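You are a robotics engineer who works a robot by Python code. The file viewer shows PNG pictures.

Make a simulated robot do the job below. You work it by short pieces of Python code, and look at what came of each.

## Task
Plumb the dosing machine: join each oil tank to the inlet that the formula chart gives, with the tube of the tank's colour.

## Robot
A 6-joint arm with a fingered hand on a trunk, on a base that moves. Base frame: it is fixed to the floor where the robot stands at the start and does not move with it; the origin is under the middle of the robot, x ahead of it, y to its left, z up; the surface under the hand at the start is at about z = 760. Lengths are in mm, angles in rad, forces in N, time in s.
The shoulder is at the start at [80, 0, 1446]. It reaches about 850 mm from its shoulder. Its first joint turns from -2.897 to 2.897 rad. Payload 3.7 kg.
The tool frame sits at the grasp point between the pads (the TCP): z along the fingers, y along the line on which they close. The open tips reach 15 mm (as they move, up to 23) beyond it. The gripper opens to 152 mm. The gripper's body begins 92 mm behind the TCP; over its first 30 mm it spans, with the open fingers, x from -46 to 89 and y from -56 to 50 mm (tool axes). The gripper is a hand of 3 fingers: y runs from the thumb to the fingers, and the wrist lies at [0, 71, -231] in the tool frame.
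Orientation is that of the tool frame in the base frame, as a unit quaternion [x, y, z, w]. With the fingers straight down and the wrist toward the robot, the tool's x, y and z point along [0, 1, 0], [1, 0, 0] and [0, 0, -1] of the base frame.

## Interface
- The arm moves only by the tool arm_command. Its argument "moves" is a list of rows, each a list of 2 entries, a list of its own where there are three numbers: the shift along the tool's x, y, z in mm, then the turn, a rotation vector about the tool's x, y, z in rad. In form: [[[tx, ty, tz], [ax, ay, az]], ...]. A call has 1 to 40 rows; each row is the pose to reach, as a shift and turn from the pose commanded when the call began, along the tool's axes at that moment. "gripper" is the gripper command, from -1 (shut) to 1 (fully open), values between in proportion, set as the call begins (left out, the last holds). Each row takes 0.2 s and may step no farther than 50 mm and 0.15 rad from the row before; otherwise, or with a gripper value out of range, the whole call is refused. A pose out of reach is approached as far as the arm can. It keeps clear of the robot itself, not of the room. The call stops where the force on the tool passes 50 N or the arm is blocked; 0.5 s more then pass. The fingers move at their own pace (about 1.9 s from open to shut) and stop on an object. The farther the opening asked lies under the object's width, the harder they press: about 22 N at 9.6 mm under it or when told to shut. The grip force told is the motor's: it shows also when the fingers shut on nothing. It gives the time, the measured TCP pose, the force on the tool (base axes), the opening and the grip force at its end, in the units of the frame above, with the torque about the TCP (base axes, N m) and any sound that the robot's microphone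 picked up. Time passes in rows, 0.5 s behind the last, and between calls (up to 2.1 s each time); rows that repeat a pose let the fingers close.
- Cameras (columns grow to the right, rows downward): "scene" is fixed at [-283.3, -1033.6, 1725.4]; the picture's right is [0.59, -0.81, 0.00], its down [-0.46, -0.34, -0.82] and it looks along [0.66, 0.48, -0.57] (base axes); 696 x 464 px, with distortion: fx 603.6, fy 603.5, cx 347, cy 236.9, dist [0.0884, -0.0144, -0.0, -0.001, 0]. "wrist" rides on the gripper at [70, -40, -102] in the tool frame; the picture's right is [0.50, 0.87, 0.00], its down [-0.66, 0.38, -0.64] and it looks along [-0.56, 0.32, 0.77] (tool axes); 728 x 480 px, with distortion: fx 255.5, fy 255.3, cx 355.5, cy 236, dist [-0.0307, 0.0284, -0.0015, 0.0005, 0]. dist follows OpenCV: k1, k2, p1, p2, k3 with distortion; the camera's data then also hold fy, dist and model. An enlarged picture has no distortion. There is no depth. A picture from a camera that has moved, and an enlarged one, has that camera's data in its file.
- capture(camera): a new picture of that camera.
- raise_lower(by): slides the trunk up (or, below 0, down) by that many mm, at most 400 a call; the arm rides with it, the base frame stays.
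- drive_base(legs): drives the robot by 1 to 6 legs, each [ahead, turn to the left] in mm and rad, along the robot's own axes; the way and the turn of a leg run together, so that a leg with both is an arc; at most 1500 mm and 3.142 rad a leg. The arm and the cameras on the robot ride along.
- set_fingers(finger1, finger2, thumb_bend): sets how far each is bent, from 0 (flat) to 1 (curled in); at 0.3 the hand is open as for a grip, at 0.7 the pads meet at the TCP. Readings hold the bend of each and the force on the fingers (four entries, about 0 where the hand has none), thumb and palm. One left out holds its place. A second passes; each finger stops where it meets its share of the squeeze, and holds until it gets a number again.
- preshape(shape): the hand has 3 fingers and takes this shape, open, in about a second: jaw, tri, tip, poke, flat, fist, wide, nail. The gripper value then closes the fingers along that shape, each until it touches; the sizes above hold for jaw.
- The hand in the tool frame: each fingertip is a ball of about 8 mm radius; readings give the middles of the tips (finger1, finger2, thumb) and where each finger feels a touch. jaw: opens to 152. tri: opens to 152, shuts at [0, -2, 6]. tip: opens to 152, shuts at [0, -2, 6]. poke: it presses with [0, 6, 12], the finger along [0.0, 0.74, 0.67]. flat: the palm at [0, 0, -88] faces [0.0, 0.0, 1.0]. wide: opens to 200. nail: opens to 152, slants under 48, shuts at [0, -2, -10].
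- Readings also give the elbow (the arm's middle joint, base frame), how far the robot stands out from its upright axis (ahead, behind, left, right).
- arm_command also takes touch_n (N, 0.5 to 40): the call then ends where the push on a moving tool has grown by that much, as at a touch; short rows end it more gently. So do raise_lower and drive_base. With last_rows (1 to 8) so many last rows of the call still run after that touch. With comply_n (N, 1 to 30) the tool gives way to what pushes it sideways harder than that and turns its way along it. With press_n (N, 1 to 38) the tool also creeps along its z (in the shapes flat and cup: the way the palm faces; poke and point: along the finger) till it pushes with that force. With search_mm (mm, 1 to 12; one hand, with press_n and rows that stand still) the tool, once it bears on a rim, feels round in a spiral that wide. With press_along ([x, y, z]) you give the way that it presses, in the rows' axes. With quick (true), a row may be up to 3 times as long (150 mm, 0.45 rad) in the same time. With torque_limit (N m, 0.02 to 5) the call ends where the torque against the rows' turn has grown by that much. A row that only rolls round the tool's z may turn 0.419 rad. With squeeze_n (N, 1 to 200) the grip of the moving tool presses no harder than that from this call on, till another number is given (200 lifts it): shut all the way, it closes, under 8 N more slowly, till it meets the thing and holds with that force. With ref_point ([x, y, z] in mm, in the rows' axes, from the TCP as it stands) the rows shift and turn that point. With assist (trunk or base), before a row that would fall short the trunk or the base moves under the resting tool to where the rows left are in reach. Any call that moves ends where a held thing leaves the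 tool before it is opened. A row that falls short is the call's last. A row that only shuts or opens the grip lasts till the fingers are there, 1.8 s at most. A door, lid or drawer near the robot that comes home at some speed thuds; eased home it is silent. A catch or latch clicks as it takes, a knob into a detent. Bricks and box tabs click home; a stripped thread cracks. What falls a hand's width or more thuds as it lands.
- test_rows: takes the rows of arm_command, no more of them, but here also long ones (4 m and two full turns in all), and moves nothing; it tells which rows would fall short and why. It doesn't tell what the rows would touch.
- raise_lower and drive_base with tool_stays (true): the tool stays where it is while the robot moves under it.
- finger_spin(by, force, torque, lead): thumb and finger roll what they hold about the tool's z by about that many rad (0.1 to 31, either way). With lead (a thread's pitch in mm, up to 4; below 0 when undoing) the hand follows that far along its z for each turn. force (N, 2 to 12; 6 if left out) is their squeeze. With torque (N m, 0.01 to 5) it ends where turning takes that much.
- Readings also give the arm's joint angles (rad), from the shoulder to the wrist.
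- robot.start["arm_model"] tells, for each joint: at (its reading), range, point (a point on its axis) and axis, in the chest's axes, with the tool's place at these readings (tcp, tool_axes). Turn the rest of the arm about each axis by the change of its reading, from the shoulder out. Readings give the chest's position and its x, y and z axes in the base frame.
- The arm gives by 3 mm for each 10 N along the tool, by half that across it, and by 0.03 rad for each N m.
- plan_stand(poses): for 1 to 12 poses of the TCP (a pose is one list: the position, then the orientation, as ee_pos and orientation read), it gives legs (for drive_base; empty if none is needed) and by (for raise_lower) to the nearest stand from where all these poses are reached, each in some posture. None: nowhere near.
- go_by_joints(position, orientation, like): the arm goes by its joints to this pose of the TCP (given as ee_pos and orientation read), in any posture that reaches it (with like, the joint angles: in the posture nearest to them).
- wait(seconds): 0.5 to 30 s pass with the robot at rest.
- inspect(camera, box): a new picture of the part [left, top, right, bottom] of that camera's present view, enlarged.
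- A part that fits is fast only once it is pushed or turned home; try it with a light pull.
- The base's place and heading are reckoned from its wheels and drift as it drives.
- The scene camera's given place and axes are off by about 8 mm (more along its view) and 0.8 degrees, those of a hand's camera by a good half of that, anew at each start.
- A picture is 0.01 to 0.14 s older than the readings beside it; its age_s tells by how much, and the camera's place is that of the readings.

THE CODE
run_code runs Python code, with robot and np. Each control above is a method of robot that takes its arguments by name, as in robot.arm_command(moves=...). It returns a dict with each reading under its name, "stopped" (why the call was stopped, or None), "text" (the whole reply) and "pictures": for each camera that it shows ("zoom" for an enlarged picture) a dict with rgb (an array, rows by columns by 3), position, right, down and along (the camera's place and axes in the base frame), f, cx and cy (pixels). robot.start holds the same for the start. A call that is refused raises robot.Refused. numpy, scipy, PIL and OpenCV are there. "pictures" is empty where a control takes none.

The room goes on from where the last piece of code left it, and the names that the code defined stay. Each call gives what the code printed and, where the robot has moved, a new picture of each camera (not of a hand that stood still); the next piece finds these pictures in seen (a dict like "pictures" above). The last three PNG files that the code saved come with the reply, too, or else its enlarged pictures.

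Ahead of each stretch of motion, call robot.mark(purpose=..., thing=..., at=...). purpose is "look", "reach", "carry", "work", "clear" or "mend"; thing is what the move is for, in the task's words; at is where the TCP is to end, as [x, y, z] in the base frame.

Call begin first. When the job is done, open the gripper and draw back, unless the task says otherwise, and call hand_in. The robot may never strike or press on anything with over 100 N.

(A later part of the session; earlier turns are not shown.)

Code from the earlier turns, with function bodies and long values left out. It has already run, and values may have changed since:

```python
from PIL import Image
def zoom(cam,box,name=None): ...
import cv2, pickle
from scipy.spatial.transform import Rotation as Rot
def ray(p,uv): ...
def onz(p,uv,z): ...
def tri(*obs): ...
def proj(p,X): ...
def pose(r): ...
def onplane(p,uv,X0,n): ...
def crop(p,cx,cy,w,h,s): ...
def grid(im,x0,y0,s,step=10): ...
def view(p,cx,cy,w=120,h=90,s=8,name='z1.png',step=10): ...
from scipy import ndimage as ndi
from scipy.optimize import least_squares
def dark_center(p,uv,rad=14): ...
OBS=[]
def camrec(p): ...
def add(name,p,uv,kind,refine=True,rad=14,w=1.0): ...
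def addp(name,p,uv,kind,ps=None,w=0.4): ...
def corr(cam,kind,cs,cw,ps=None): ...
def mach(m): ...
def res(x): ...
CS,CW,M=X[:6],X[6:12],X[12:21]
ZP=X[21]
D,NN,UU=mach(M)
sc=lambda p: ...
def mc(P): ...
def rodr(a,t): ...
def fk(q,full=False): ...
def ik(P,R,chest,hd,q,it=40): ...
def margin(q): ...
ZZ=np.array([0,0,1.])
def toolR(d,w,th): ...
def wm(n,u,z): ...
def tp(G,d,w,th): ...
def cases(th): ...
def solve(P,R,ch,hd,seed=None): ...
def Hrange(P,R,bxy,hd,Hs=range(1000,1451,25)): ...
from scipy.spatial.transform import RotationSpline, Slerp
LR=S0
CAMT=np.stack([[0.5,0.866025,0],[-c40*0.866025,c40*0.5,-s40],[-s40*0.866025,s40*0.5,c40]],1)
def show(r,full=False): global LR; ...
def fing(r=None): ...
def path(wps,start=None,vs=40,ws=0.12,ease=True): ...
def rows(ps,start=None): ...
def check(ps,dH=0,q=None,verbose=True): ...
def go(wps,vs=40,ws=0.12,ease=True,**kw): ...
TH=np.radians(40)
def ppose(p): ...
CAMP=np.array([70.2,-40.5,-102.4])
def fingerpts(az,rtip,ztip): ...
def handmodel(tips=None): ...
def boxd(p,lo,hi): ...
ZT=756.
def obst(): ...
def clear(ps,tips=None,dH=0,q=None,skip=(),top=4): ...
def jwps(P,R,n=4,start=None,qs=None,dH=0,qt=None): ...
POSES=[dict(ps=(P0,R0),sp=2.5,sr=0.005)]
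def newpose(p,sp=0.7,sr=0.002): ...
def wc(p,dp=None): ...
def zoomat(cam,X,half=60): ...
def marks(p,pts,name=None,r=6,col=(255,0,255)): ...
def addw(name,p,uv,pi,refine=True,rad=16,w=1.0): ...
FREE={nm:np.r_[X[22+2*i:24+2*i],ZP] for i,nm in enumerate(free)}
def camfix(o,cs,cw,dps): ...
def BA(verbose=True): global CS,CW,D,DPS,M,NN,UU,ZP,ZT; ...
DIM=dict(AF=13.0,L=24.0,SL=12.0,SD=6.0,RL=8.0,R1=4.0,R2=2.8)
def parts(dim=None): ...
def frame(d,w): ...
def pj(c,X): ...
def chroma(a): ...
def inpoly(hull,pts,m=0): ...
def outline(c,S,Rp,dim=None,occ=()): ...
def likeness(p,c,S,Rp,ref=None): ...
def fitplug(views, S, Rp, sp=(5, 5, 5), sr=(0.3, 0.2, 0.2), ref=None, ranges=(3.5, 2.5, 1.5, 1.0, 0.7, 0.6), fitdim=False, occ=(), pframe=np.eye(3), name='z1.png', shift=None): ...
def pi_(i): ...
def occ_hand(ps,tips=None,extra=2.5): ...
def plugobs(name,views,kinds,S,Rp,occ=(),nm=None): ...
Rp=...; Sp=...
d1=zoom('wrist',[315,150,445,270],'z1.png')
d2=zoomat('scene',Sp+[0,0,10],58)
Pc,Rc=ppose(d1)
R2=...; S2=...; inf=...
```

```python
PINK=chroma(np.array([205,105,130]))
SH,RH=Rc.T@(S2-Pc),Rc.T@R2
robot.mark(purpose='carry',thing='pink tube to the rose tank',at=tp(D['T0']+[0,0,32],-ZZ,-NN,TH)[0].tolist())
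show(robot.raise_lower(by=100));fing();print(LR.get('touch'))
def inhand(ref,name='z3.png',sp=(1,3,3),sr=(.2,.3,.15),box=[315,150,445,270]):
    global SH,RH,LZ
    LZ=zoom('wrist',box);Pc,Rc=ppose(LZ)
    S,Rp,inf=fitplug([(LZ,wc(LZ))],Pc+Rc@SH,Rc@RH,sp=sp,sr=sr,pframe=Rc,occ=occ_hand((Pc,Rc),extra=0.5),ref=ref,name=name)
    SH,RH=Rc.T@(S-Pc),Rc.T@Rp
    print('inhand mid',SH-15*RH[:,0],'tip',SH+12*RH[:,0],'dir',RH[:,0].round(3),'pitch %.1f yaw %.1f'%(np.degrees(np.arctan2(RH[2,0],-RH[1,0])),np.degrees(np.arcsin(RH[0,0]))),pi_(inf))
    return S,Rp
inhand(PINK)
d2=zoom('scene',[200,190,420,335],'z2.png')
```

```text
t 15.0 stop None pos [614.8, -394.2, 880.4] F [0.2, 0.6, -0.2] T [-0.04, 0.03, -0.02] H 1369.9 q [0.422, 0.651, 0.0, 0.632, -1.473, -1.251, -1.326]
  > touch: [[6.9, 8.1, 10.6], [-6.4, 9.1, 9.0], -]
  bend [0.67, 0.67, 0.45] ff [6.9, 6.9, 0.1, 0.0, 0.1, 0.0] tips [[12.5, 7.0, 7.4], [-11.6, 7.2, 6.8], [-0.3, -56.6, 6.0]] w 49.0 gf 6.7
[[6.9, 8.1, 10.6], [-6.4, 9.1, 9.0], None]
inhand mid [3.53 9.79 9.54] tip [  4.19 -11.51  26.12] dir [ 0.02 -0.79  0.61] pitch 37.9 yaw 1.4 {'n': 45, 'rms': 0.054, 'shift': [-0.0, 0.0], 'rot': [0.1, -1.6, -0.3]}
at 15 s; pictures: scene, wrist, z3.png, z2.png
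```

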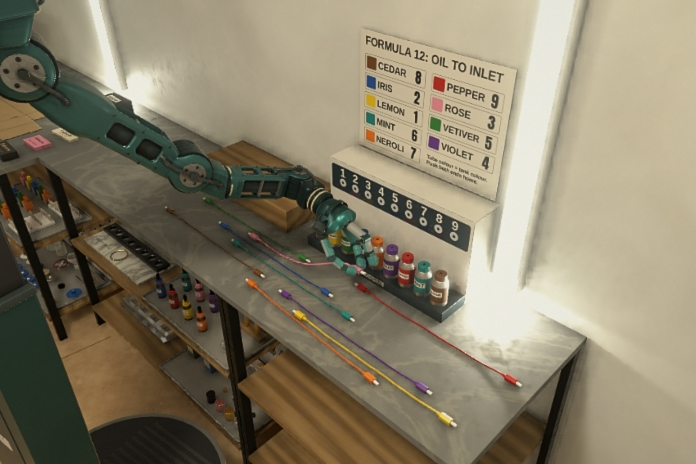

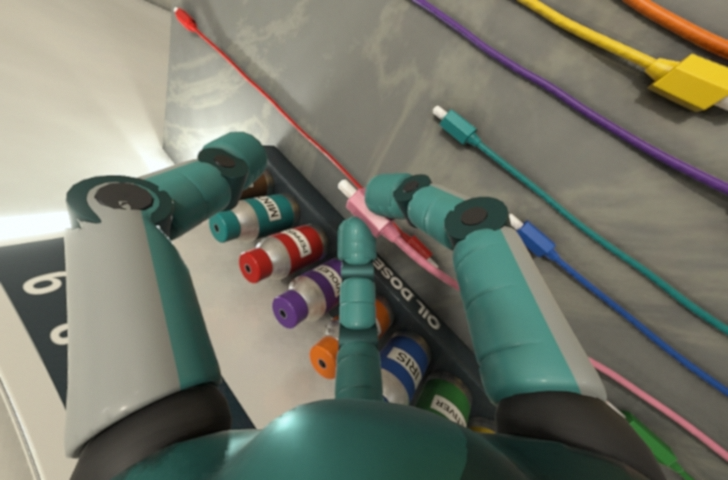

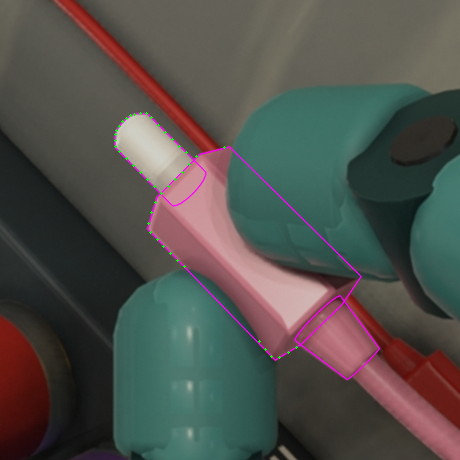

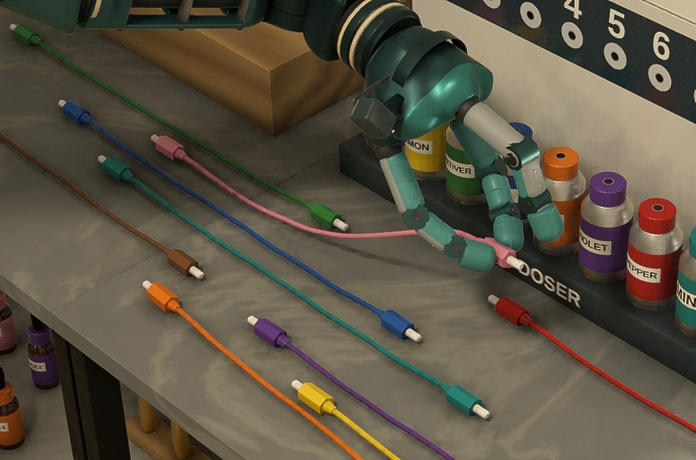

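```python
HELD={}
def BA(verbose=True):
    global CS,CW,M,ZP,D,NN,UU,DPS,ZT
    fr=sorted({o['name'] for o in OBS if o['name'].startswith('P_')});nf=len(fr);npz=len(POSES)
    hs=sorted({o['name'] for o in OBS if o['name'].startswith('H_')});nh=len(hs);i0=22+2*nf;i1=i0+3*nh
    for o in OBS:
        if 'ray' not in o:
            c=o['cam'];o['ray']=True
    def res(x):
        cs,cw=x[:6],x[6:12];Dd,_,_=mach(x[12:21]);dps=x[i1:].reshape(npz,6);hp=x[i0:i1].reshape(nh,3)
        for i,nm in enumerate(fr): Dd[nm]=np.r_[x[22+2*i:24+2*i],x[21]]
        Rs=Rot.from_rotvec(cs[3:]).as_matrix();Rw=Rot.from_rotvec(cw[3:]).as_matrix();Rd=Rot.from_rotvec(dps[:,3:]).as_matrix()
        PP=[(p['ps'][0]+d[:3],rd@p['ps'][1]) for p,d,rd in zip(POSES,dps,Rd)]
        r=[]
        for o in OBS:
            c=o['cam'];nm=o['name']
            if nm[0]=='H': P,R=PP[o['pi']];Xw=P+R@hp[hs.index(nm)]
            else: Xw=Dd[nm]
            if o['kind']=='scene':
                v=Rs.T@(Xw-c['position']-cs[:3]);v=np.array([v@c['right'],v@c['down'],v@c['along']])
            else:
                P,R=PP[o['pi']];v=CAMT.T@(Rw.T@(R.T@(Xw-P)-CAMP-cw[:3]))
            r+=list((v[:2]/v[2]*c['f']+[c['cx'],c['cy']]-o['uv'])*o['w']*2)
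        r+=list(cs[:3]/6)+list(cs[3:]/0.009)+list(cw[:3]/3)+list(cw[3:]/0.005)+[(x[21]-767.2)/0.8]
        r+=[(h[0]-HELD[nm]['x'])/HELD[nm]['sx'] for nm,h in zip(hs,hp)]
        for d,p in zip(dps,POSES): r+=list(d[:3]/p['sp'])+list(d[3:]/p['sr'])
        return np.array(r)
    x0=np.r_[CS,CW,M,ZP,np.concatenate([FREE.get(nm,np.array([600,-300,0.]))[:2] for nm in fr]),np.ravel([HELD[h]['p'] for h in hs]),np.zeros(6*npz)]
    s=least_squares(res,x0,x_scale='jac',loss='soft_l1',f_scale=2);x=s.x
    CS,CW,M,ZP=x[:6],x[6:12],x[12:21],x[21];D,NN,UU=mach(M);DPS=x[i1:].reshape(npz,6);ZT=ZP-6.5
    for i,nm in enumerate(fr): FREE[nm]=np.r_[x[22+2*i:24+2*i],ZP]
    for i,nm in enumerate(hs): HELD[nm]['p']=x[i0+3*i:i0+3*i+3]
    sd=np.sqrt(np.diag(np.linalg.inv(s.jac.T@s.jac)))
    if verbose:
        with np.printoptions(precision=4):
            print('CS',CS,'\nCW',CW,sd[6:12],'\nM',M,sd[12:21],'\nZP %.2f %.2f cost %.1f'%(ZP,sd[21],s.cost))
            print('dps',np.c_[DPS[:,:3],DPS[:,3:]*1000].round(1).tolist(),{k:v['p'].round(2).tolist() for k,v in HELD.items()})
        rr=np.abs(s.fun[:2*len(OBS)]).reshape(-1,2).max(1)
        print('worst',[(OBS[i]['name'],OBS[i].get('pi'),round(float(rr[i]),1)) for i in np.argsort(-rr)[:6]])
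def heldobs(name,pw,psn,ref,pi=None,nm='z1.png',x=0.3,sx=0.5,ax=0):
    Pc,Rc=ppose(pw);pi=newpose(pw) if pi is None else pi
    views=[(pw,wc(pw)),(psn,sc(psn))]
    S,Rp,inf=fitplug(views,Pc+Rc@SH,Rc@RH,sp=(1,2,2),sr=(.2,.2,.1),pframe=Rc,shift=[0.01,4],occ=occ_hand((Pc,Rc),extra=0.5),ref=ref,name=nm,ranges=(5,3.5,2.5,1.5,1,.7,.6));print(name,pi_(inf),'dir',(Rc.T@Rp[:,0]).round(3))
    for (p,c),k,sh in zip(views,('wrist','scene'),np.reshape(inf['shift'],(-1,2))):
        c=dict(c);c['position']=c['position']+c['right']*sh[0]+c['down']*sh[1]
        ppm=c['f']/((S-c['position'])@c['along'])
        OBS.append(dict(name=name,cam=camrec(p),uv=pj(c,S+ax*Rp[:,0]),kind=k,pi=pi,w=min(1,3/ppm)))
    HELD[name]=dict(p=Rc.T@(S+ax*Rp[:,0]-Pc),x=x+(15+ax)*(Rc.T@Rp[:,0])[0],sx=sx)
    return pi
e1=zoomat('scene',pose(LR)[0],58)
pi3=heldobs('H_pinkR',LZ,e1,PINK)
e2=zoom('wrist',[200,190,400,380]);marks(e2,{k:pj(wc(e2),v) for k,v in D.items()},'z2.png')
```

```text
H_pinkR {'n': 102, 'rms': 0.064, 'shift': [-0.0, 0.0, -2.1, -0.26], 'rot': [1.0, -0.2, -0.0]} dir [ 0.03 -0.79  0.61]
at 15 s; pictures: z1.png, z2.png
```

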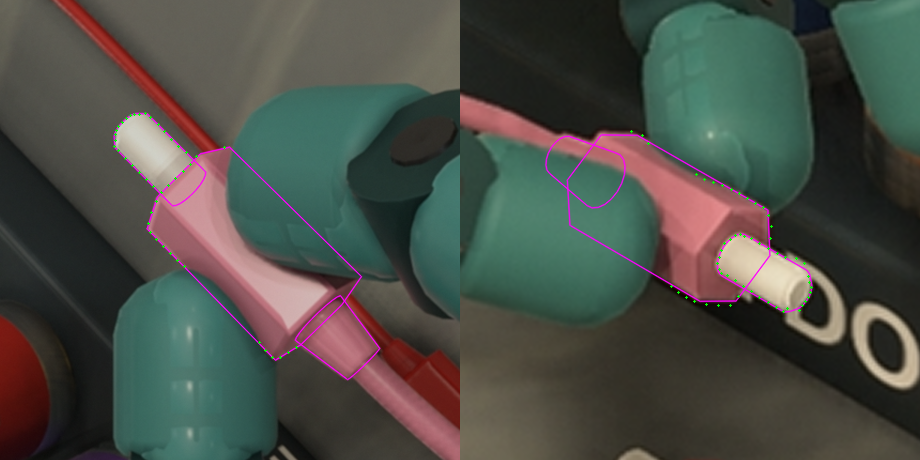

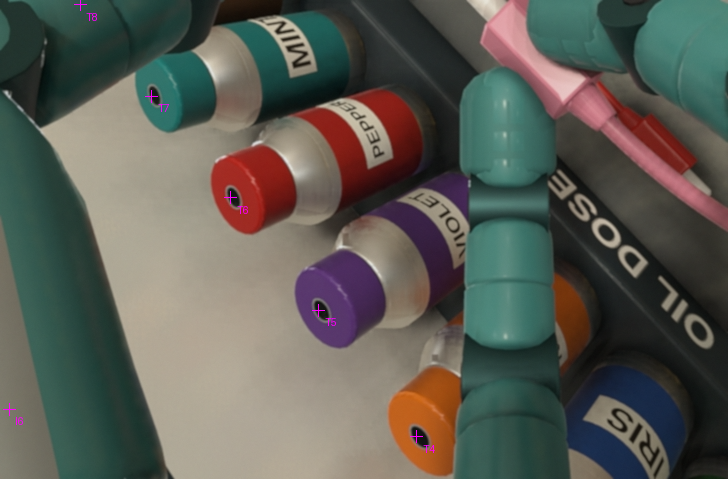

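```python
for nm,uv in [('T7',(155,96)),('T6',(234,197)),('T5',(321,310)),('T4',(419,437))]: addw(nm,e2,uv,pi3,rad=13)
BA()
SH=HELD['H_pinkR']['p'].copy()
inhand(PINK,sp=(.5,1,1),name=None)
def toolfor(tip,d,w):
    # tool pose that puts the held plug's stem tip at 'tip', pointing along d, thumb side toward w
    Ft=frame(RH[:,0],[0,-np.sin(TH),-np.cos(TH)]);R=frame(d,w)@Ft.T
    return np.array(tip)-R@(SH+12*RH[:,0]),R
Pt,Rt=toolfor(D['T0']+[0,0,10],-ZZ,-NN);print(Pt)
P,R=pose(LR)
sl=Slerp([0,1],Rot.from_matrix([R,Rt]))
W=[(wm(-100,-50,935),sl(0.45).as_matrix()),(Pt-25*NN+25*UU+[0,0,30],sl(0.92).as_matrix()),(Pt,Rt)]
ps=path(W);ok,q=check(ps);clear(ps)
```

```text
CS [3.471  1.1166 0.575  0.0062 0.0017 0.0032] 
CW [-3.9504 -0.8281 -1.8541 -0.0089 -0.0026  0.    ] [0.6736 1.4945 1.4093 0.0017 0.0027 0.003 ] 
M [ 735.9252 -369.9441  873.3851   -0.1389   48.4254   60.1333   -0.0437   63.2407   44.3897] [0.8087 1.6975 0.9243 0.0031 0.1628 0.2641 0.0897 0.2649 0.1511] 
ZP 766.94 0.79 cost 11.4
dps [[1.8, 0.8, 0.4, -0.7, -2.3, 2.1], [0.0, 0.0, -0.1, 1.2, -0.9, -0.0], [-0.7, 0.3, -0.2, 0.1, 0.1, -0.3], [0.4, -0.4, 0.4, -0.6, 0.5, 0.1]] {'H_pinkR': [0.88, -2.83, 18.22]}
worst [('P_tL', None, 1.1), ('P_pL', None, 0.9), ('T6', None, 0.8), ('P_tR', 0, 0.7), ('P_tealR', None, 0.6), ('P_vL', 0, 0.6)]
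inhand mid [0.61 8.99 9.  ] tip [  1.41 -12.45  25.38] dir [ 0.03 -0.79  0.61] pitch 37.4 yaw 1.7 {'n': 43, 'rms': 0.056, 'shift': [-0.0, 0.0], 'rot': [0.1, -0.5, -0.3]}
[ 750.16 -177.    908.72]
rows 19 ok True margin 0.08 maxstep 0.13 min|j6| 1.28 elbow z 1070 end [ 0.36  0.41  0.    1.43  0.02 -1.61 -0.22]
  clear [('th6', 'tanks', np.float64(15.2), 18), ('th6', 'caps', np.float64(20.2), 18), ('th5', 'tanks', np.float64(21.8), 18), ('th5', 'caps', np.float64(26.0), 18)]
at 15 s; pictures: 056_zoom.png
```

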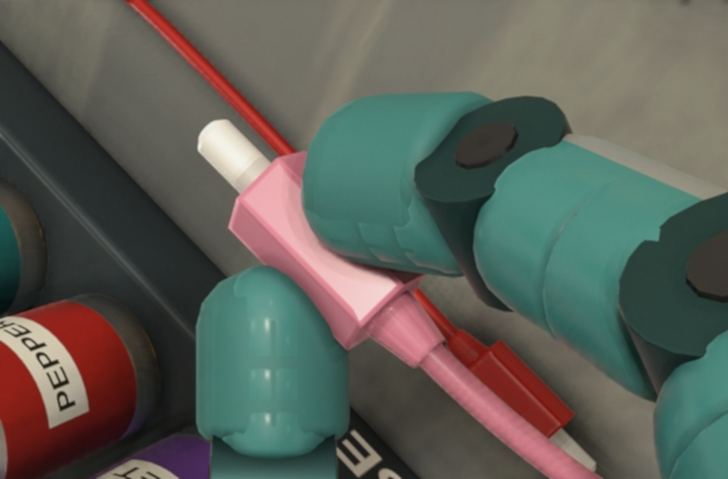

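```python
go(W);fing();print(Pt,np.degrees(Rot.from_matrix(pose(LR)[1]@Rt.T).as_rotvec()))
inhand(PINK,sp=(.5,1,1),name='z1.png')
f2=zoomat('scene',D['T0']+[0,0,15],58);marks(f2,{'T0':pj(sc(f2),D['T0'])},'z2.png')
f1=zoom('wrist',[270,130,400,230]);marks(f1,{'T0':pj(wc(f1),D['T0'])},'z3.png')
```

```text
rows 19 ok True margin 0.08 maxstep 0.13 min|j6| 1.28 elbow z 1070 end [ 0.36  0.41  0.    1.43  0.02 -1.61 -0.22]
t 19.2 stop None pos [750.8, -175.4, 906.8] F [-0.8, -0.3, -0.5] T [0.02, 0.04, 0.01] H 1369.9 q [0.358, 0.408, 0.0, 1.421, 0.017, -1.607, -0.22]
  > touch: [[6.0, 8.1, 8.8], [-7.4, 8.3, 9.0], -]
  bend [0.67, 0.67, 0.45] ff [6.5, 6.5, 0.1, 0.1, 0.0, 0.1] tips [[10.8, 7.3, 6.4], [-11.6, 7.2, 6.8], [-0.3, -56.6, 6.0]] w 49.0 gf 6.8
[ 750.16 -177.    908.72] [-0.07  0.18 -0.08]
inhand mid [1.57 9.14 8.46] tip [  0.67 -11.78  25.49] dir [-0.03 -0.78  0.63] pitch 39.1 yaw -1.9 {'n': 23, 'rms': 0.095, 'shift': [-0.0, -0.0], 'rot': [4.3, 2.0, 3.5]}
at 21 s; pictures: scene, wrist, z1.png, z2.png, z3.png
```

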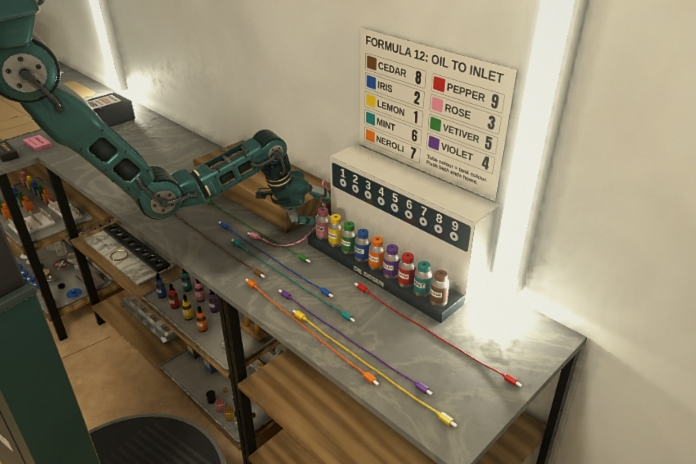

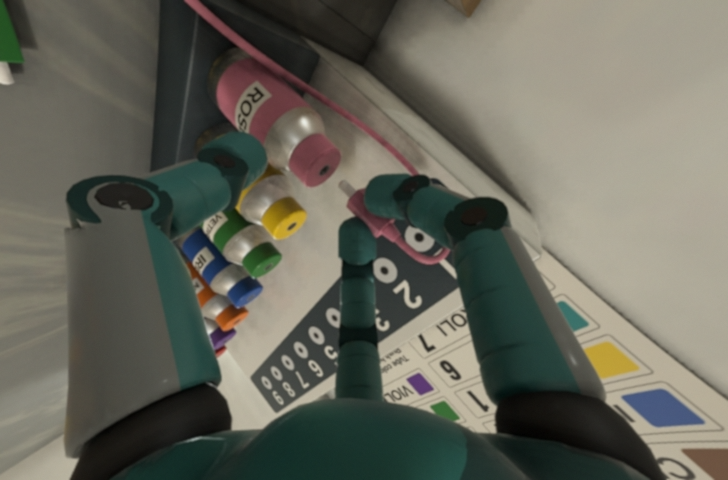

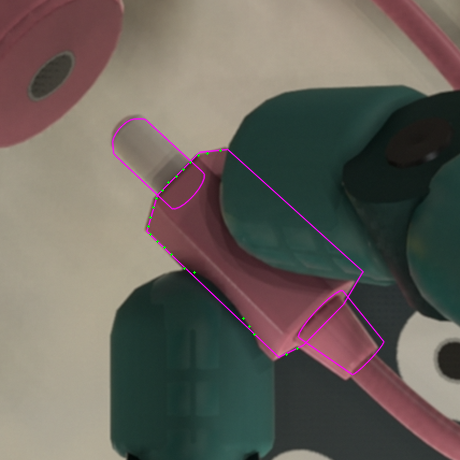

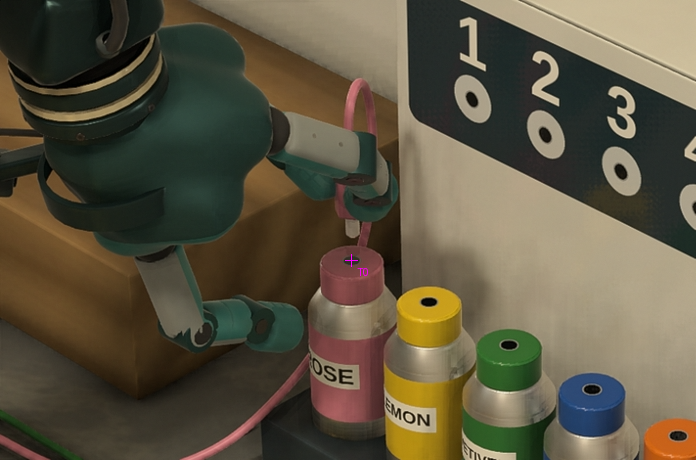

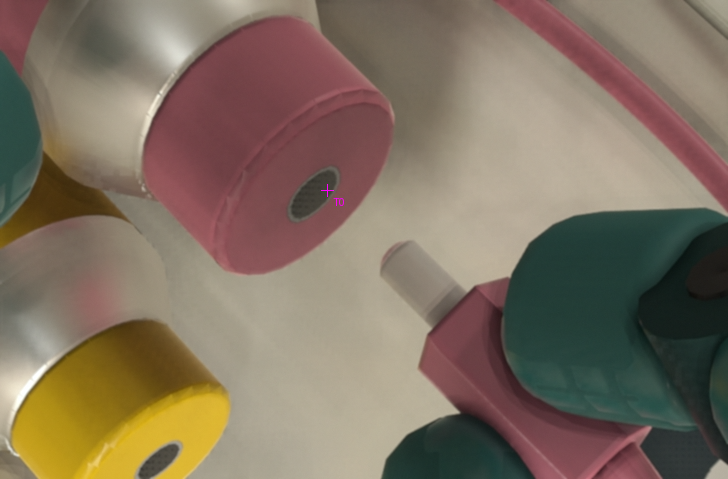

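```python
import inspect as _i
STEMABS=True
def fitplug(views,S,Rp,sp=(5,5,5),sr=(0.3,0.2,0.2),ref=None,ranges=(3.5,2.5,1.5,1.0,0.7,0.6),fitdim=False,occ=(),pframe=np.eye(3),name='z1.png',shift=None,absmode=None,sh0=None):
    S0_,R0_=np.array(S,float),Rp.copy();nv=len(views);x=np.zeros(10+2*nv);shift=shift or [1e-3]*nv;absmode=absmode or [False]*nv
    if sh0 is not None: x[10:]=sh0
    LK=[likeness(p,c,S0_,R0_,ref) for p,c in views]
    IM=[np.log(cv2.GaussianBlur(p['rgb'],(0,0),0.8).astype(float)+25) for p,c in views]
    def st(x):
        d=dict(DIM)
        for k,v in zip(('AF','L','SL','SD'),x[6:10]): d[k]+=v
        cs=[]
        for vi,(p,c) in enumerate(views):
            c=dict(c);c['position']=c['position']+c['right']*x[10+2*vi]+c['down']*x[11+2*vi];cs.append(c)
        return S0_+pframe@x[:3],R0_@Rot.from_rotvec(x[3:6]).as_matrix(),d,cs
    for rg in ranges:
        S,Rp,d,cs=st(x);E=[]
        for vi,(p,_) in enumerate(views):
            c=cs[vi];out,U,Hh,ppm=outline(c,S,Rp,d,occ);Hi,Wi=p['rgb'].shape[:2]
            for k,i,j,s,uv,nn,wt in out:
                if not(3<uv[0]<Wi-4 and 3<uv[1]<Hi-4): continue
                ab=absmode[vi] and k=='stem'
                hw=max(3,int((0.3 if ab else 0.55)*ppm*2));n=int(max(rg*ppm,2)*2);t=np.arange(-n-hw,n+hw+1)*0.5;ker=np.r_[np.ones(hw),0,-np.ones(hw)]/hw
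                q=uv+t[:,None]*nn;sm=lambda A:np.correlate(ndi.map_coordinates(A,[q[:,1],q[:,0]],order=1,mode='nearest'),ker,'valid')
                g=np.sqrt(sum(sm(IM[vi][...,ch])**2 for ch in range(3)))*2 if ab else sm(LK[vi][k])
                tt=t[hw:-hw];a=np.argmax(g*(1-0.25*(tt/tt[-1])**2))
                if g[a]<0.15 or a in(0,len(g)-1): continue
                E.append((vi,k,i,j,s,uv+tt[a]*nn,nn,ppm,wt*min(1,g[a]*2)*(1 if ppm>4 else 0.6)))
        def rs(x):
            S,Rp,d,cs=st(x);pr=parts(d);U=[{k:pj(c,S+v@Rp.T) for k,v in pr.items()} for c in cs]
            r=[]
            for vi,k,i,j,s,uv,nn,ppm,wt in E:
                e=((U[vi][k][i]*(1-s)+U[vi][k][j]*s)-uv)@nn/ppm;sg=max(0.12,rg*0.25)
                r.append(wt*np.sign(e)*np.sqrt(np.log1p((e/sg)**2))*sg/0.2)
            return np.r_[r,x[:3]/np.array(sp),x[3:6]/np.array(sr),x[6:10]/(1.0 if fitdim else 1e-3),x[10:]/np.repeat(shift,2)]
        so=least_squares(rs,x,x_scale='jac',max_nfev=12);x=so.x
    S,Rp,d,cs=st(x);ims=[]
    for vi,(p,_) in enumerate(views):
        out,U,Hh,ppm=outline(cs[vi],S,Rp,d,occ);cen=pj(cs[vi],S+2*Rp[:,0]);hw=int(33*ppm);k=460/(2*hw)
        A=np.array([[k,0,230-k*cen[0]],[0,k,230-k*cen[1]]]);im=cv2.warpAffine(p['rgb'],A,(460,460),flags=cv2.INTER_CUBIC)
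        if np.percentile(im,97)<170: im=np.clip(im*(200/max(60,np.percentile(im,97))),0,255).astype(np.uint8)
        for kk in U: cv2.polylines(im,[((U[kk][Hh[kk]]@A[:,:2].T+A[:,2])*16).astype(np.int32)],True,(255,0,255),1,cv2.LINE_AA,4)
        for e in E:
            if e[0]==vi: cv2.circle(im,tuple((A[:,:2]@e[5]+A[:,2]).round().astype(int).tolist()),1,(0,255,0),-1)
        ims.append((im,A))
    if name: Image.fromarray(np.concatenate([i for i,_ in ims],1)).save(name)
    info=dict(n=[sum(e[0]==v for e in E) for v in range(nv)],rms=round(float(np.sqrt(np.mean(so.fun[:len(E)]**2))*0.2),3),shift=x[10:].round(2).tolist(),rot=np.degrees(x[3:6]).round(1).tolist(),img=(ims,cs))
    return S,Rp,info
def findhole(p,c,name,rng_mm=4.0):
    # fit the rim of the dark hole (a circle of known radius in a known plane); returns the centre pixel
    X=D[name];e1,e2=(NN,UU) if name[0]=='T' else (ZZ,UU);a=np.arange(48)*np.pi/24
    ring=lambda r:pj(c,X+r*(np.outer(np.cos(a),e1)+np.outer(np.sin(a),e2)))
    g=np.log(cv2.GaussianBlur(p['rgb'],(0,0),0.7).astype(float).mean(2)+20);ppm=c['f']/((X-c['position'])@c['along'])
    sm=lambda Q:ndi.map_coordinates(g,[Q[...,1],Q[...,0]],order=1,mode='nearest')
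    ri,ro,rc=ring(3.1),ring(3.95),ring(1.5)
    def score(S):
        i,o=sm(ri[None]+S[:,None]),sm(ro[None]+S[:,None]);return np.clip(o-i,-0.3,0.6).mean(1)+0.3*np.clip(o-sm(rc[None]+S[:,None]),-0.3,0.6).mean(1)
    best=np.zeros(2)
    for R_,stp in((rng_mm*ppm,max(0.7,0.15*ppm)),(max(1,0.3*ppm),0.15)):
        v=np.arange(-R_,R_+1e-6,stp);S=np.stack(np.meshgrid(v,v),-1).reshape(-1,2)+best;s=score(S);best=S[np.argmax(s)]
    # sub-pixel: edge positions along radii
    rr=np.linspace(2.7,4.2,31);Q=np.stack([ring(r) for r in rr],1)+best;pr=sm(Q);dg=np.gradient(ndi.gaussian_filter1d(pr,1.5,axis=1),axis=1);k=dg.argmax(1);good=(dg.max(1)>0.3*np.median(dg.max(1)))&(k>0)&(k<30)
    if good.sum()>20:
        A=np.c_[np.cos(a),np.sin(a),np.ones(48)][good];b=rr[k][good]
        for _ in range(3):
            co=np.linalg.lstsq(A,b,rcond=None)[0];e=np.abs(A@co-b);kp=e<max(0.12,2.5*np.median(e));A,b=A[kp],b[kp]
        return pj(c,X+co[0]*e1+co[1]*e2)+best,float(s.max()),float(co[2])
    return pj(c,X)+best,float(s.max()),0.
def measure(hole,ref,name='z1.png',scene=True,ranges=(2.5,1.8,1.2,0.8,0.6,0.5),absmode=(True,True),sp=(.5,1,1),sr=(.1,.1,.05)):
    global SH,RH,MS
    pw=zoom('wrist',[290,140,412,221]);Pc,Rc=ppose(pw);cw_=wc(pw);views=[(pw,cw_)]
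    hw,sw,rw=findhole(pw,cw_,hole);sh0=None
    if scene:
        psn=zoomat('scene',D[hole],58);cs_=sc(psn);views.append((psn,cs_));hs,ss,rs_=findhole(psn,cs_,hole,2)
        # start the scene fit where the wrist view of the hole says the hand is
        o,d=ray(cw_,hw);dl=D[hole]-(o+d*((D[hole]-o)@d));sh0=[0,0,-dl@cs_['right'],-dl@cs_['down']]
    S,Rp,inf=fitplug(views,Pc+Rc@SH,Rc@RH,sp=sp,sr=sr,pframe=Rc,shift=[0.01,3][:len(views)],occ=occ_hand((Pc,Rc),extra=0.5),ref=ref,name=None,ranges=ranges,absmode=list(absmode),sh0=sh0)
    SH,RH=Rc.T@(S-Pc),Rc.T@Rp;ims,cs=inf['img'];tip=S+12*Rp[:,0];mid=S+8*Rp[:,0]
    print('inhand tip',SH+12*RH[:,0],'pitch %.1f yaw %.1f'%(np.degrees(np.arctan2(RH[2,0],-RH[1,0])),np.degrees(np.arcsin(RH[0,0]))),pi_(inf),'hole w %.2f r %.2f'%(sw,rw),('s %.2f r %.2f'%(ss,rs_)) if scene else '')
    m3=lambda v:np.array([v@NN,v@UU,v[2]])
    o,d=ray(cw_,hw);Hm=o+d*((D[hole]-o)@d);off=Hm-tip;print('  hole-tip (n,u,z) wrist+pose',m3(off))
    MS=dict(pw=pw,hw=hw,off1=off,dir=Rp[:,0],tw=pj(cs[0],mid),P=Pc,R=Rc)
    if scene:
        ts=pj(cs[1],mid);Hh,e1=tri((cw_,hw),(cs_,hs));Tt,e2=tri((cw_,pj(cs[0],mid)),(cs_,ts));off=Hh-(Tt+4*Rp[:,0])
        print('  hole-tip (n,u,z) two views ',m3(off),'skew',e1,e2);MS.update(ps=psn,hs=hs,ts=ts,off2=off)
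    print('  plug dir (n,u,z)',m3(Rp[:,0]).round(3),'pose',Pc,LR['ee_pos'])
    for (im,A),h in zip(ims,[hw]+([hs] if scene else [])): cv2.drawMarker(im,tuple((A[:,:2]@h+A[:,2]).round().astype(int).tolist()),(255,255,0),cv2.MARKER_CROSS,9,1)
    Image.fromarray(np.concatenate([i for i,_ in ims],1)).save(name)
    return off
SH=HELD['H_pinkR']['p'].copy();RH=frame([0.025,-0.79,0.612],[0,-np.sin(TH),-np.cos(TH)])
off=measure('T0',PINK)
g1=zoom('wrist',[200,170,400,340]);g2=zoom('wrist',[240,210,470,410])
for g,nm in((g1,'z2.png'),(g2,'z3.png')): marks(g,{k:pj(wc(g),v) for k,v in D.items()},nm)
```

```text
inhand tip [  1.28 -12.38  25.63] pitch 36.4 yaw 1.5 {'n': [40, 31], 'rms': 0.063, 'shift': [-0.0, 0.0, 0.95, 1.86], 'rot': [-1.4, -1.4, -0.1]} hole w 0.43 r 3.54 s 0.33 r 3.44
  hole-tip (n,u,z) wrist+pose [ -2.79   0.53 -11.47]
  hole-tip (n,u,z) two views  [ -2.25   0.9  -11.75] skew [0.7, 0.7] [0.8, 0.8]
  plug dir (n,u,z) [-0.02  0.01 -1.  ] pose [ 751.6  -177.61  909.53] [750.8, -175.4, 906.8]
at 21 s; pictures: z1.png, z2.png, z3.png
```

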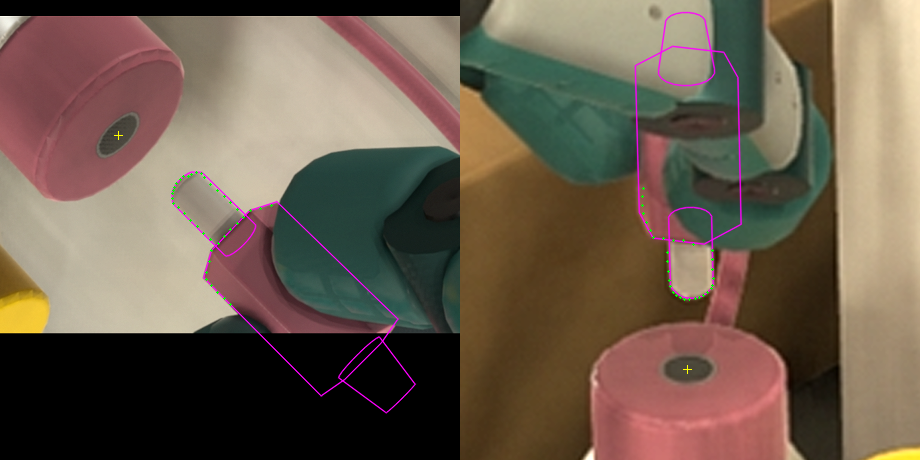

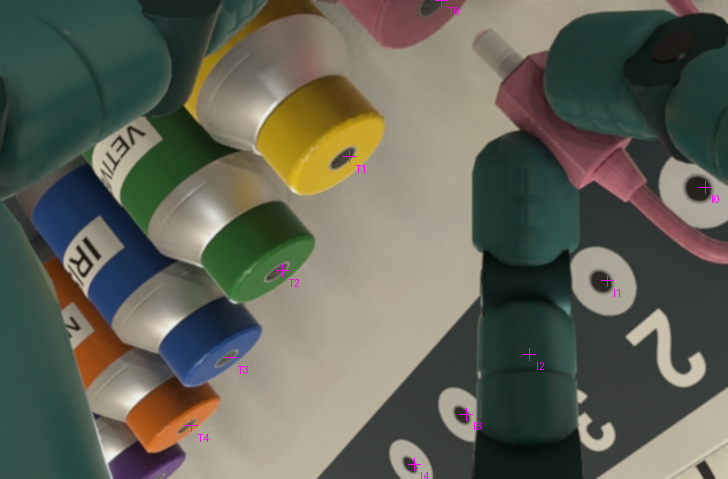

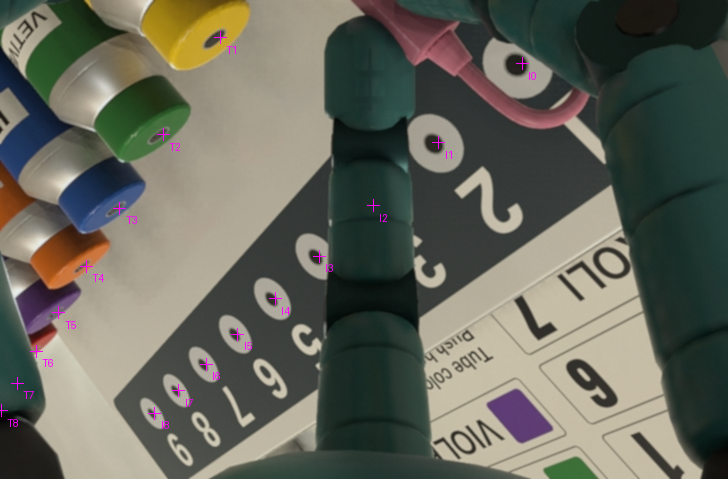

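```python
pi4=newpose(MS['pw'],sp=1.0)
for p in POSES[1:]: p['sp']=1.0
def addholes(p,names,pi,wmax=1.0):
    c=wc(p)
    for nm in names:
        uv,s,r=findhole(p,c,nm,3);ppm=c['f']/((D[nm]-c['position'])@c['along'])
        if s>0.2 and abs(r-3.5)<0.3: OBS.append(dict(name=nm,cam=camrec(p),uv=uv,kind='wrist',pi=pi,w=min(wmax,4/ppm)))
        else: print('skip',nm,round(s,2),round(r,2))
def addms(hole,name,pi):
    OBS.append(dict(name=hole,cam=camrec(MS['pw']),uv=MS['hw'],kind='wrist',pi=pi,w=0.5))
    if 'ts' in MS:
        OBS.append(dict(name=name,cam=camrec(MS['pw']),uv=MS['tw'],kind='wrist',pi=pi,w=0.4));OBS.append(dict(name=name,cam=camrec(MS['ps']),uv=MS['ts'],kind='scene',pi=pi,w=1.0))
        HELD[name]=dict(p=SH+8*RH[:,0],x=0.3+23*RH[0,0],sx=0.8)
addms('T0','H_1',pi4);addholes(g1,['T1','T2','T3','I0','I1','I4'],pi4);addholes(g2,['I5','I6','I7','I8'],pi4)
BA()
Pp,Rp_=POSES[pi4]['ps'];Rp_=Rot.from_rotvec(DPS[pi4,3:]).as_matrix()@Rp_
offb=D['T0']-(Pp+DPS[pi4,:3]+Rp_@(HELD['H_1']['p']+4*RH[:,0]));print('BA off',offb@NN,offb@UU,offb[2])
off=(MS['off2']+offb)/2
def rel(dl,R=None,dR=None):
    R=MS['R'] if R is None else R
    rv=[0,0,0] if dR is None else (R.T@dR).tolist()
    return [[(R.T@v).round(3).tolist(),rv] for v in dl]
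ax=-ZZ;lat=off-ax*(off@ax);gap=off@ax
robot.mark(purpose='work',thing='pink tube into the rose tank',at=(MS['P']+off+12*ax).tolist())
dl=[lat*0.6+ax*2,lat+ax*5,lat+ax*(gap-3)]+[lat+ax*(gap+s) for s in np.arange(-1.5,13.1,1.5)]
show(robot.arm_command(moves=rel(dl),touch_n=4));fing();print(LR['text'].split('\n')[-1])
f1=zoom('wrist',[290,140,412,221],'z1.png');f2=zoomat('scene',D['T0'],58);Image.fromarray(f2['rgb']).save('z2.png');print(ppose(f1)[0]-MS['P'],off)
```

```text
skip T2 0.25 3.19
skip T3 0.15 3.2
skip I5 0.49 3.11
skip I6 0.44 3.13
skip I7 0.39 3.1
skip I8 0.33 3.11
CS [ 5.5154  2.5992 -0.6886  0.0062  0.0026  0.0026] 
CW [-4.2253 -0.4934 -1.2522 -0.0088 -0.0019 -0.0005] [0.5692 0.8123 0.9826 0.0016 0.0017 0.0021] 
M [ 735.6752 -370.3571  872.8243   -0.1394   48.3305   60.0584   -0.0373   63.0726   44.2999] [0.6653 0.9292 0.7142 0.002  0.1429 0.2411 0.0824 0.219  0.1323] 
ZP 766.72 0.76 cost 12.0
dps [[1.9, -0.2, 0.4, -1.4, -1.8, 1.0], [0.0, -0.2, -0.2, 1.3, -0.9, -0.5], [-0.8, 0.1, -0.1, 0.0, 0.1, -0.1], [0.4, -0.7, 0.4, -0.4, 0.5, -0.1], [-0.1, 0.7, 0.6, -0.5, 0.1, 0.2]] {'H_pinkR': [0.87, -2.56, 18.6], 'H_1': [1.23, -8.89, 23.47]}
worst [('P_tL', None, 1.1), ('P_pL', None, 0.9), ('T6', None, 0.8), ('P_tR', 0, 0.7), ('P_vL', 0, 0.6), ('P_tealR', None, 0.6)]
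BA off -2.004111557692103 0.9951201019134646 -11.910711188245273
t 23.6 stop stopped in row 12: the force on the tool changed by as much as was asked; the commanded pose now lies on the row's line, as far along as the tool got pos [749.2, -178.2, 890.9] F [0.4, 0.2, -0.5] T [0.02, 0.0, 0.0] H 1369.9 q [0.365, 0.4, 0.0, 1.37, 0.019, -1.55, -0.232]
  > touch: [[6.1, 8.2, 9.6], [-7.0, 8.8, 8.4], -]
  bend [0.67, 0.67, 0.45] ff [6.9, 6.2, 0.0, 0.1, 0.0, 0.0] tips [[10.8, 7.3, 6.4], [-11.6, 7.2, 6.8], [-0.3, -56.6, 6.0]] w 49.2 gf 6.8
stopped in row 12: the force on the tool changed by as much as was asked; the commanded pose now lies on the row's line, as far along as the tool got
[ -3.15  -0.14 -17.86] [ -2.24  -0.64 -11.83]
at 24 s; pictures: scene, wrist, z1.png, z2.png
```

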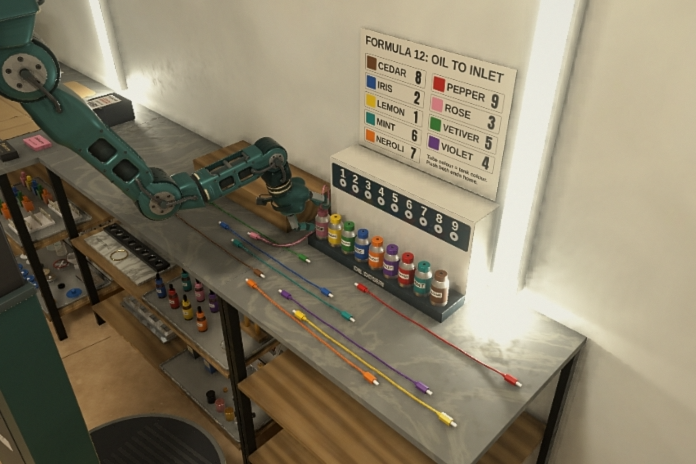

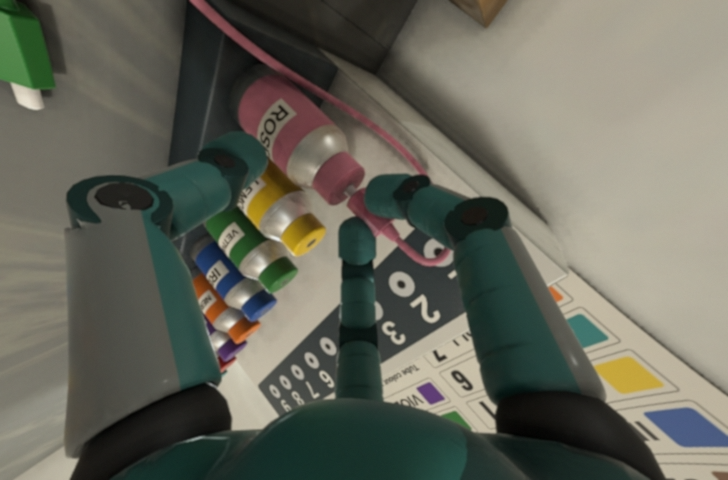

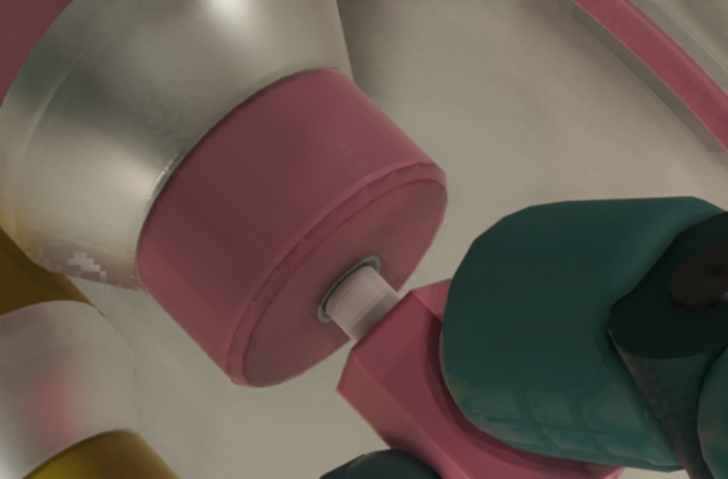

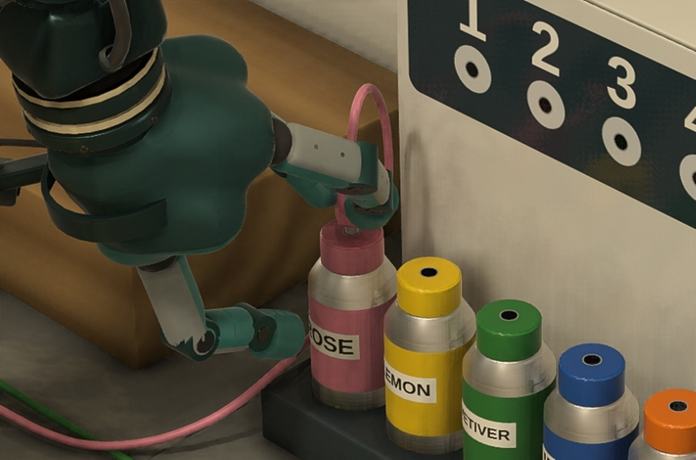

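```python
Pa=ppose(f1)[0]
show(robot.arm_command(moves=rel([ax*s for s in np.arange(1.25,10.1,1.25)]),touch_n=13),True)
f1=zoom('wrist',[290,140,412,221],'z1.png');f2=zoomat('scene',D['T0'],58);Image.fromarray(f2['rgb']).save('z2.png');print(ppose(f1)[0]-Pa)
```

```text
t 25.5 stop None pos [747.0, -178.0, 885.9] F [-1.6, 0.9, 7.5] T [-0.04, -0.08, 0.01] H 1370.3 q [0.367, 0.394, 0.0, 1.349, 0.021, -1.517, -0.234]
clock: 25.5
ee_pos: [747.0, -178.0, 885.9]
orientation: [0.669, 0.594, 0.282, 0.346]
wrist_force: [-1.6, 0.9, 7.5]
torque: [-0.04, -0.08, 0.01]
width: 48.4
gripper_force: 6.2
shape: fingers
bend: [0.68, 0.68, 0.45]
finger forces: [6.5, 5.9, 0.0, 0.1, 0.0, 0.0]
fingertips: [[10.5, 6.6, 5.8], [-10.2, 5.5, 6.5], [-0.3, -56.6, 6.0]]
touch: [[5.0, 6.1, 8.5], [-5.0, 7.8, 8.9], -]
joint angles: [0.367, 0.394, 0.0, 1.349, 0.021, -1.517, -0.234]
elbow: [363.3, -58.2, 1068.4]
joints allow a turn about the tool's z of: [3.316, -2.443]
trunk travel left (down, up): [-731.0, 109.0]
robot x, y, heading: [133.0, -0.1, -0.003]
stands out: [640.0, 268.0, 304.0, 304.0]
chest position: [128.0, 2.0, 1370.3]
chest axes: [[1.0, 0.0001, 0.0013], [-0.0001, 1.0, -0.0004], [-0.0013, 0.0004, 1.0]]
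[-1.46 -1.56 -5.1 ]
at 25 s; pictures: scene, wrist, z1.png, z2.png
```

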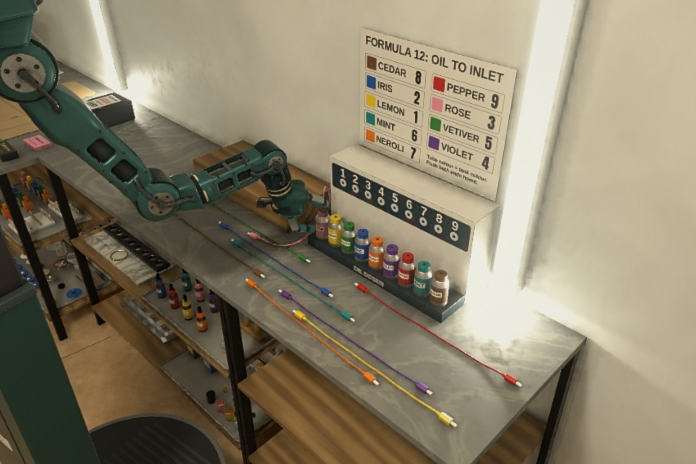

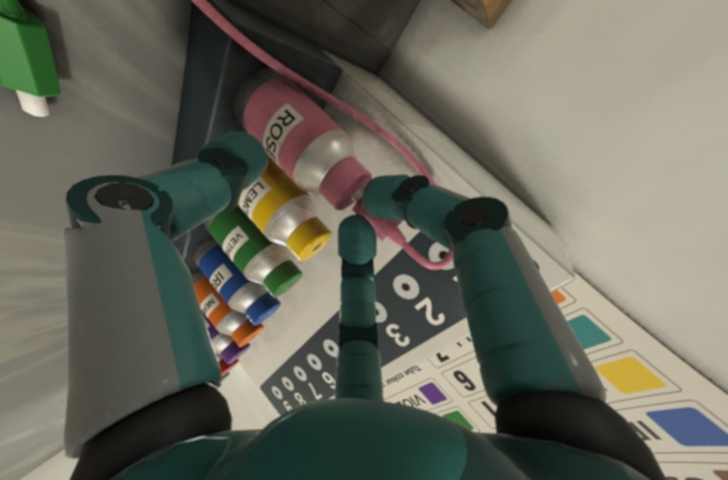

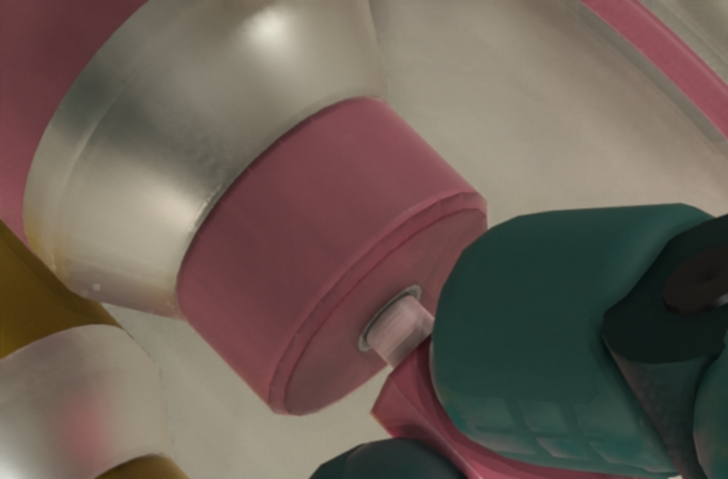

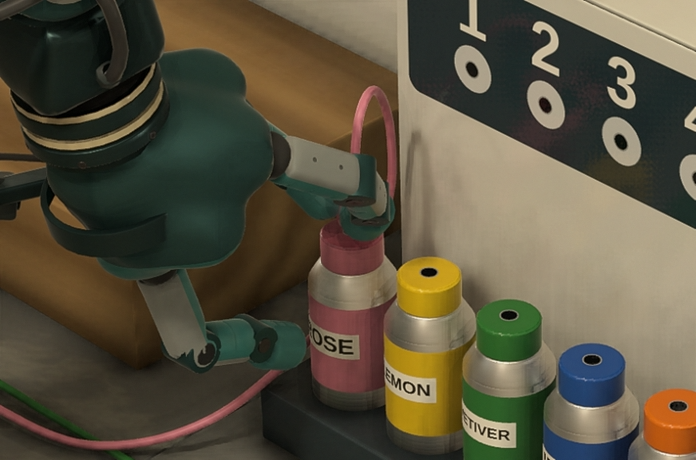

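```python
f3=zoom('wrist',[320,160,470,280],'z2.png')
Pc,Rc=ppose(f3);cw_=wc(f3)
Sg=D['T0']+[0,0,6.5]
S,Rp,inf=fitplug([(f3,cw_),(f2,sc(f2))],Sg,frame(-ZZ,-NN),sp=(1,1,3),sr=(.3,.2,.2),shift=[1.5,.3],occ=occ_hand((Pc,Rc),extra=0.5),ref=PINK,name='z1.png',ranges=(2,1.5,1,.7,.6),absmode=[True,True])
print(S-D['T0'],Rp[:,0]@NN,Rp[:,0]@UU,pi_(inf));print('in tool',Rc.T@(S-15*Rp[:,0]-Pc),Rc.T@Rp[:,0])
view(f2,365,200,160,160,5,'z3.png')
```

```text
[-0.05 -0.47  4.76] -0.04144881367603137 -0.03763136177100695 {'n': [19, 7], 'rms': 0.055, 'shift': [1.16, -0.28, 0.0, 0.01], 'rot': [0.5, -2.4, -2.1]}
in tool [ 1.29 14.45  9.13] [ 0.07 -0.82  0.57]
at 25 s; pictures: z2.png, z1.png, z3.png
```

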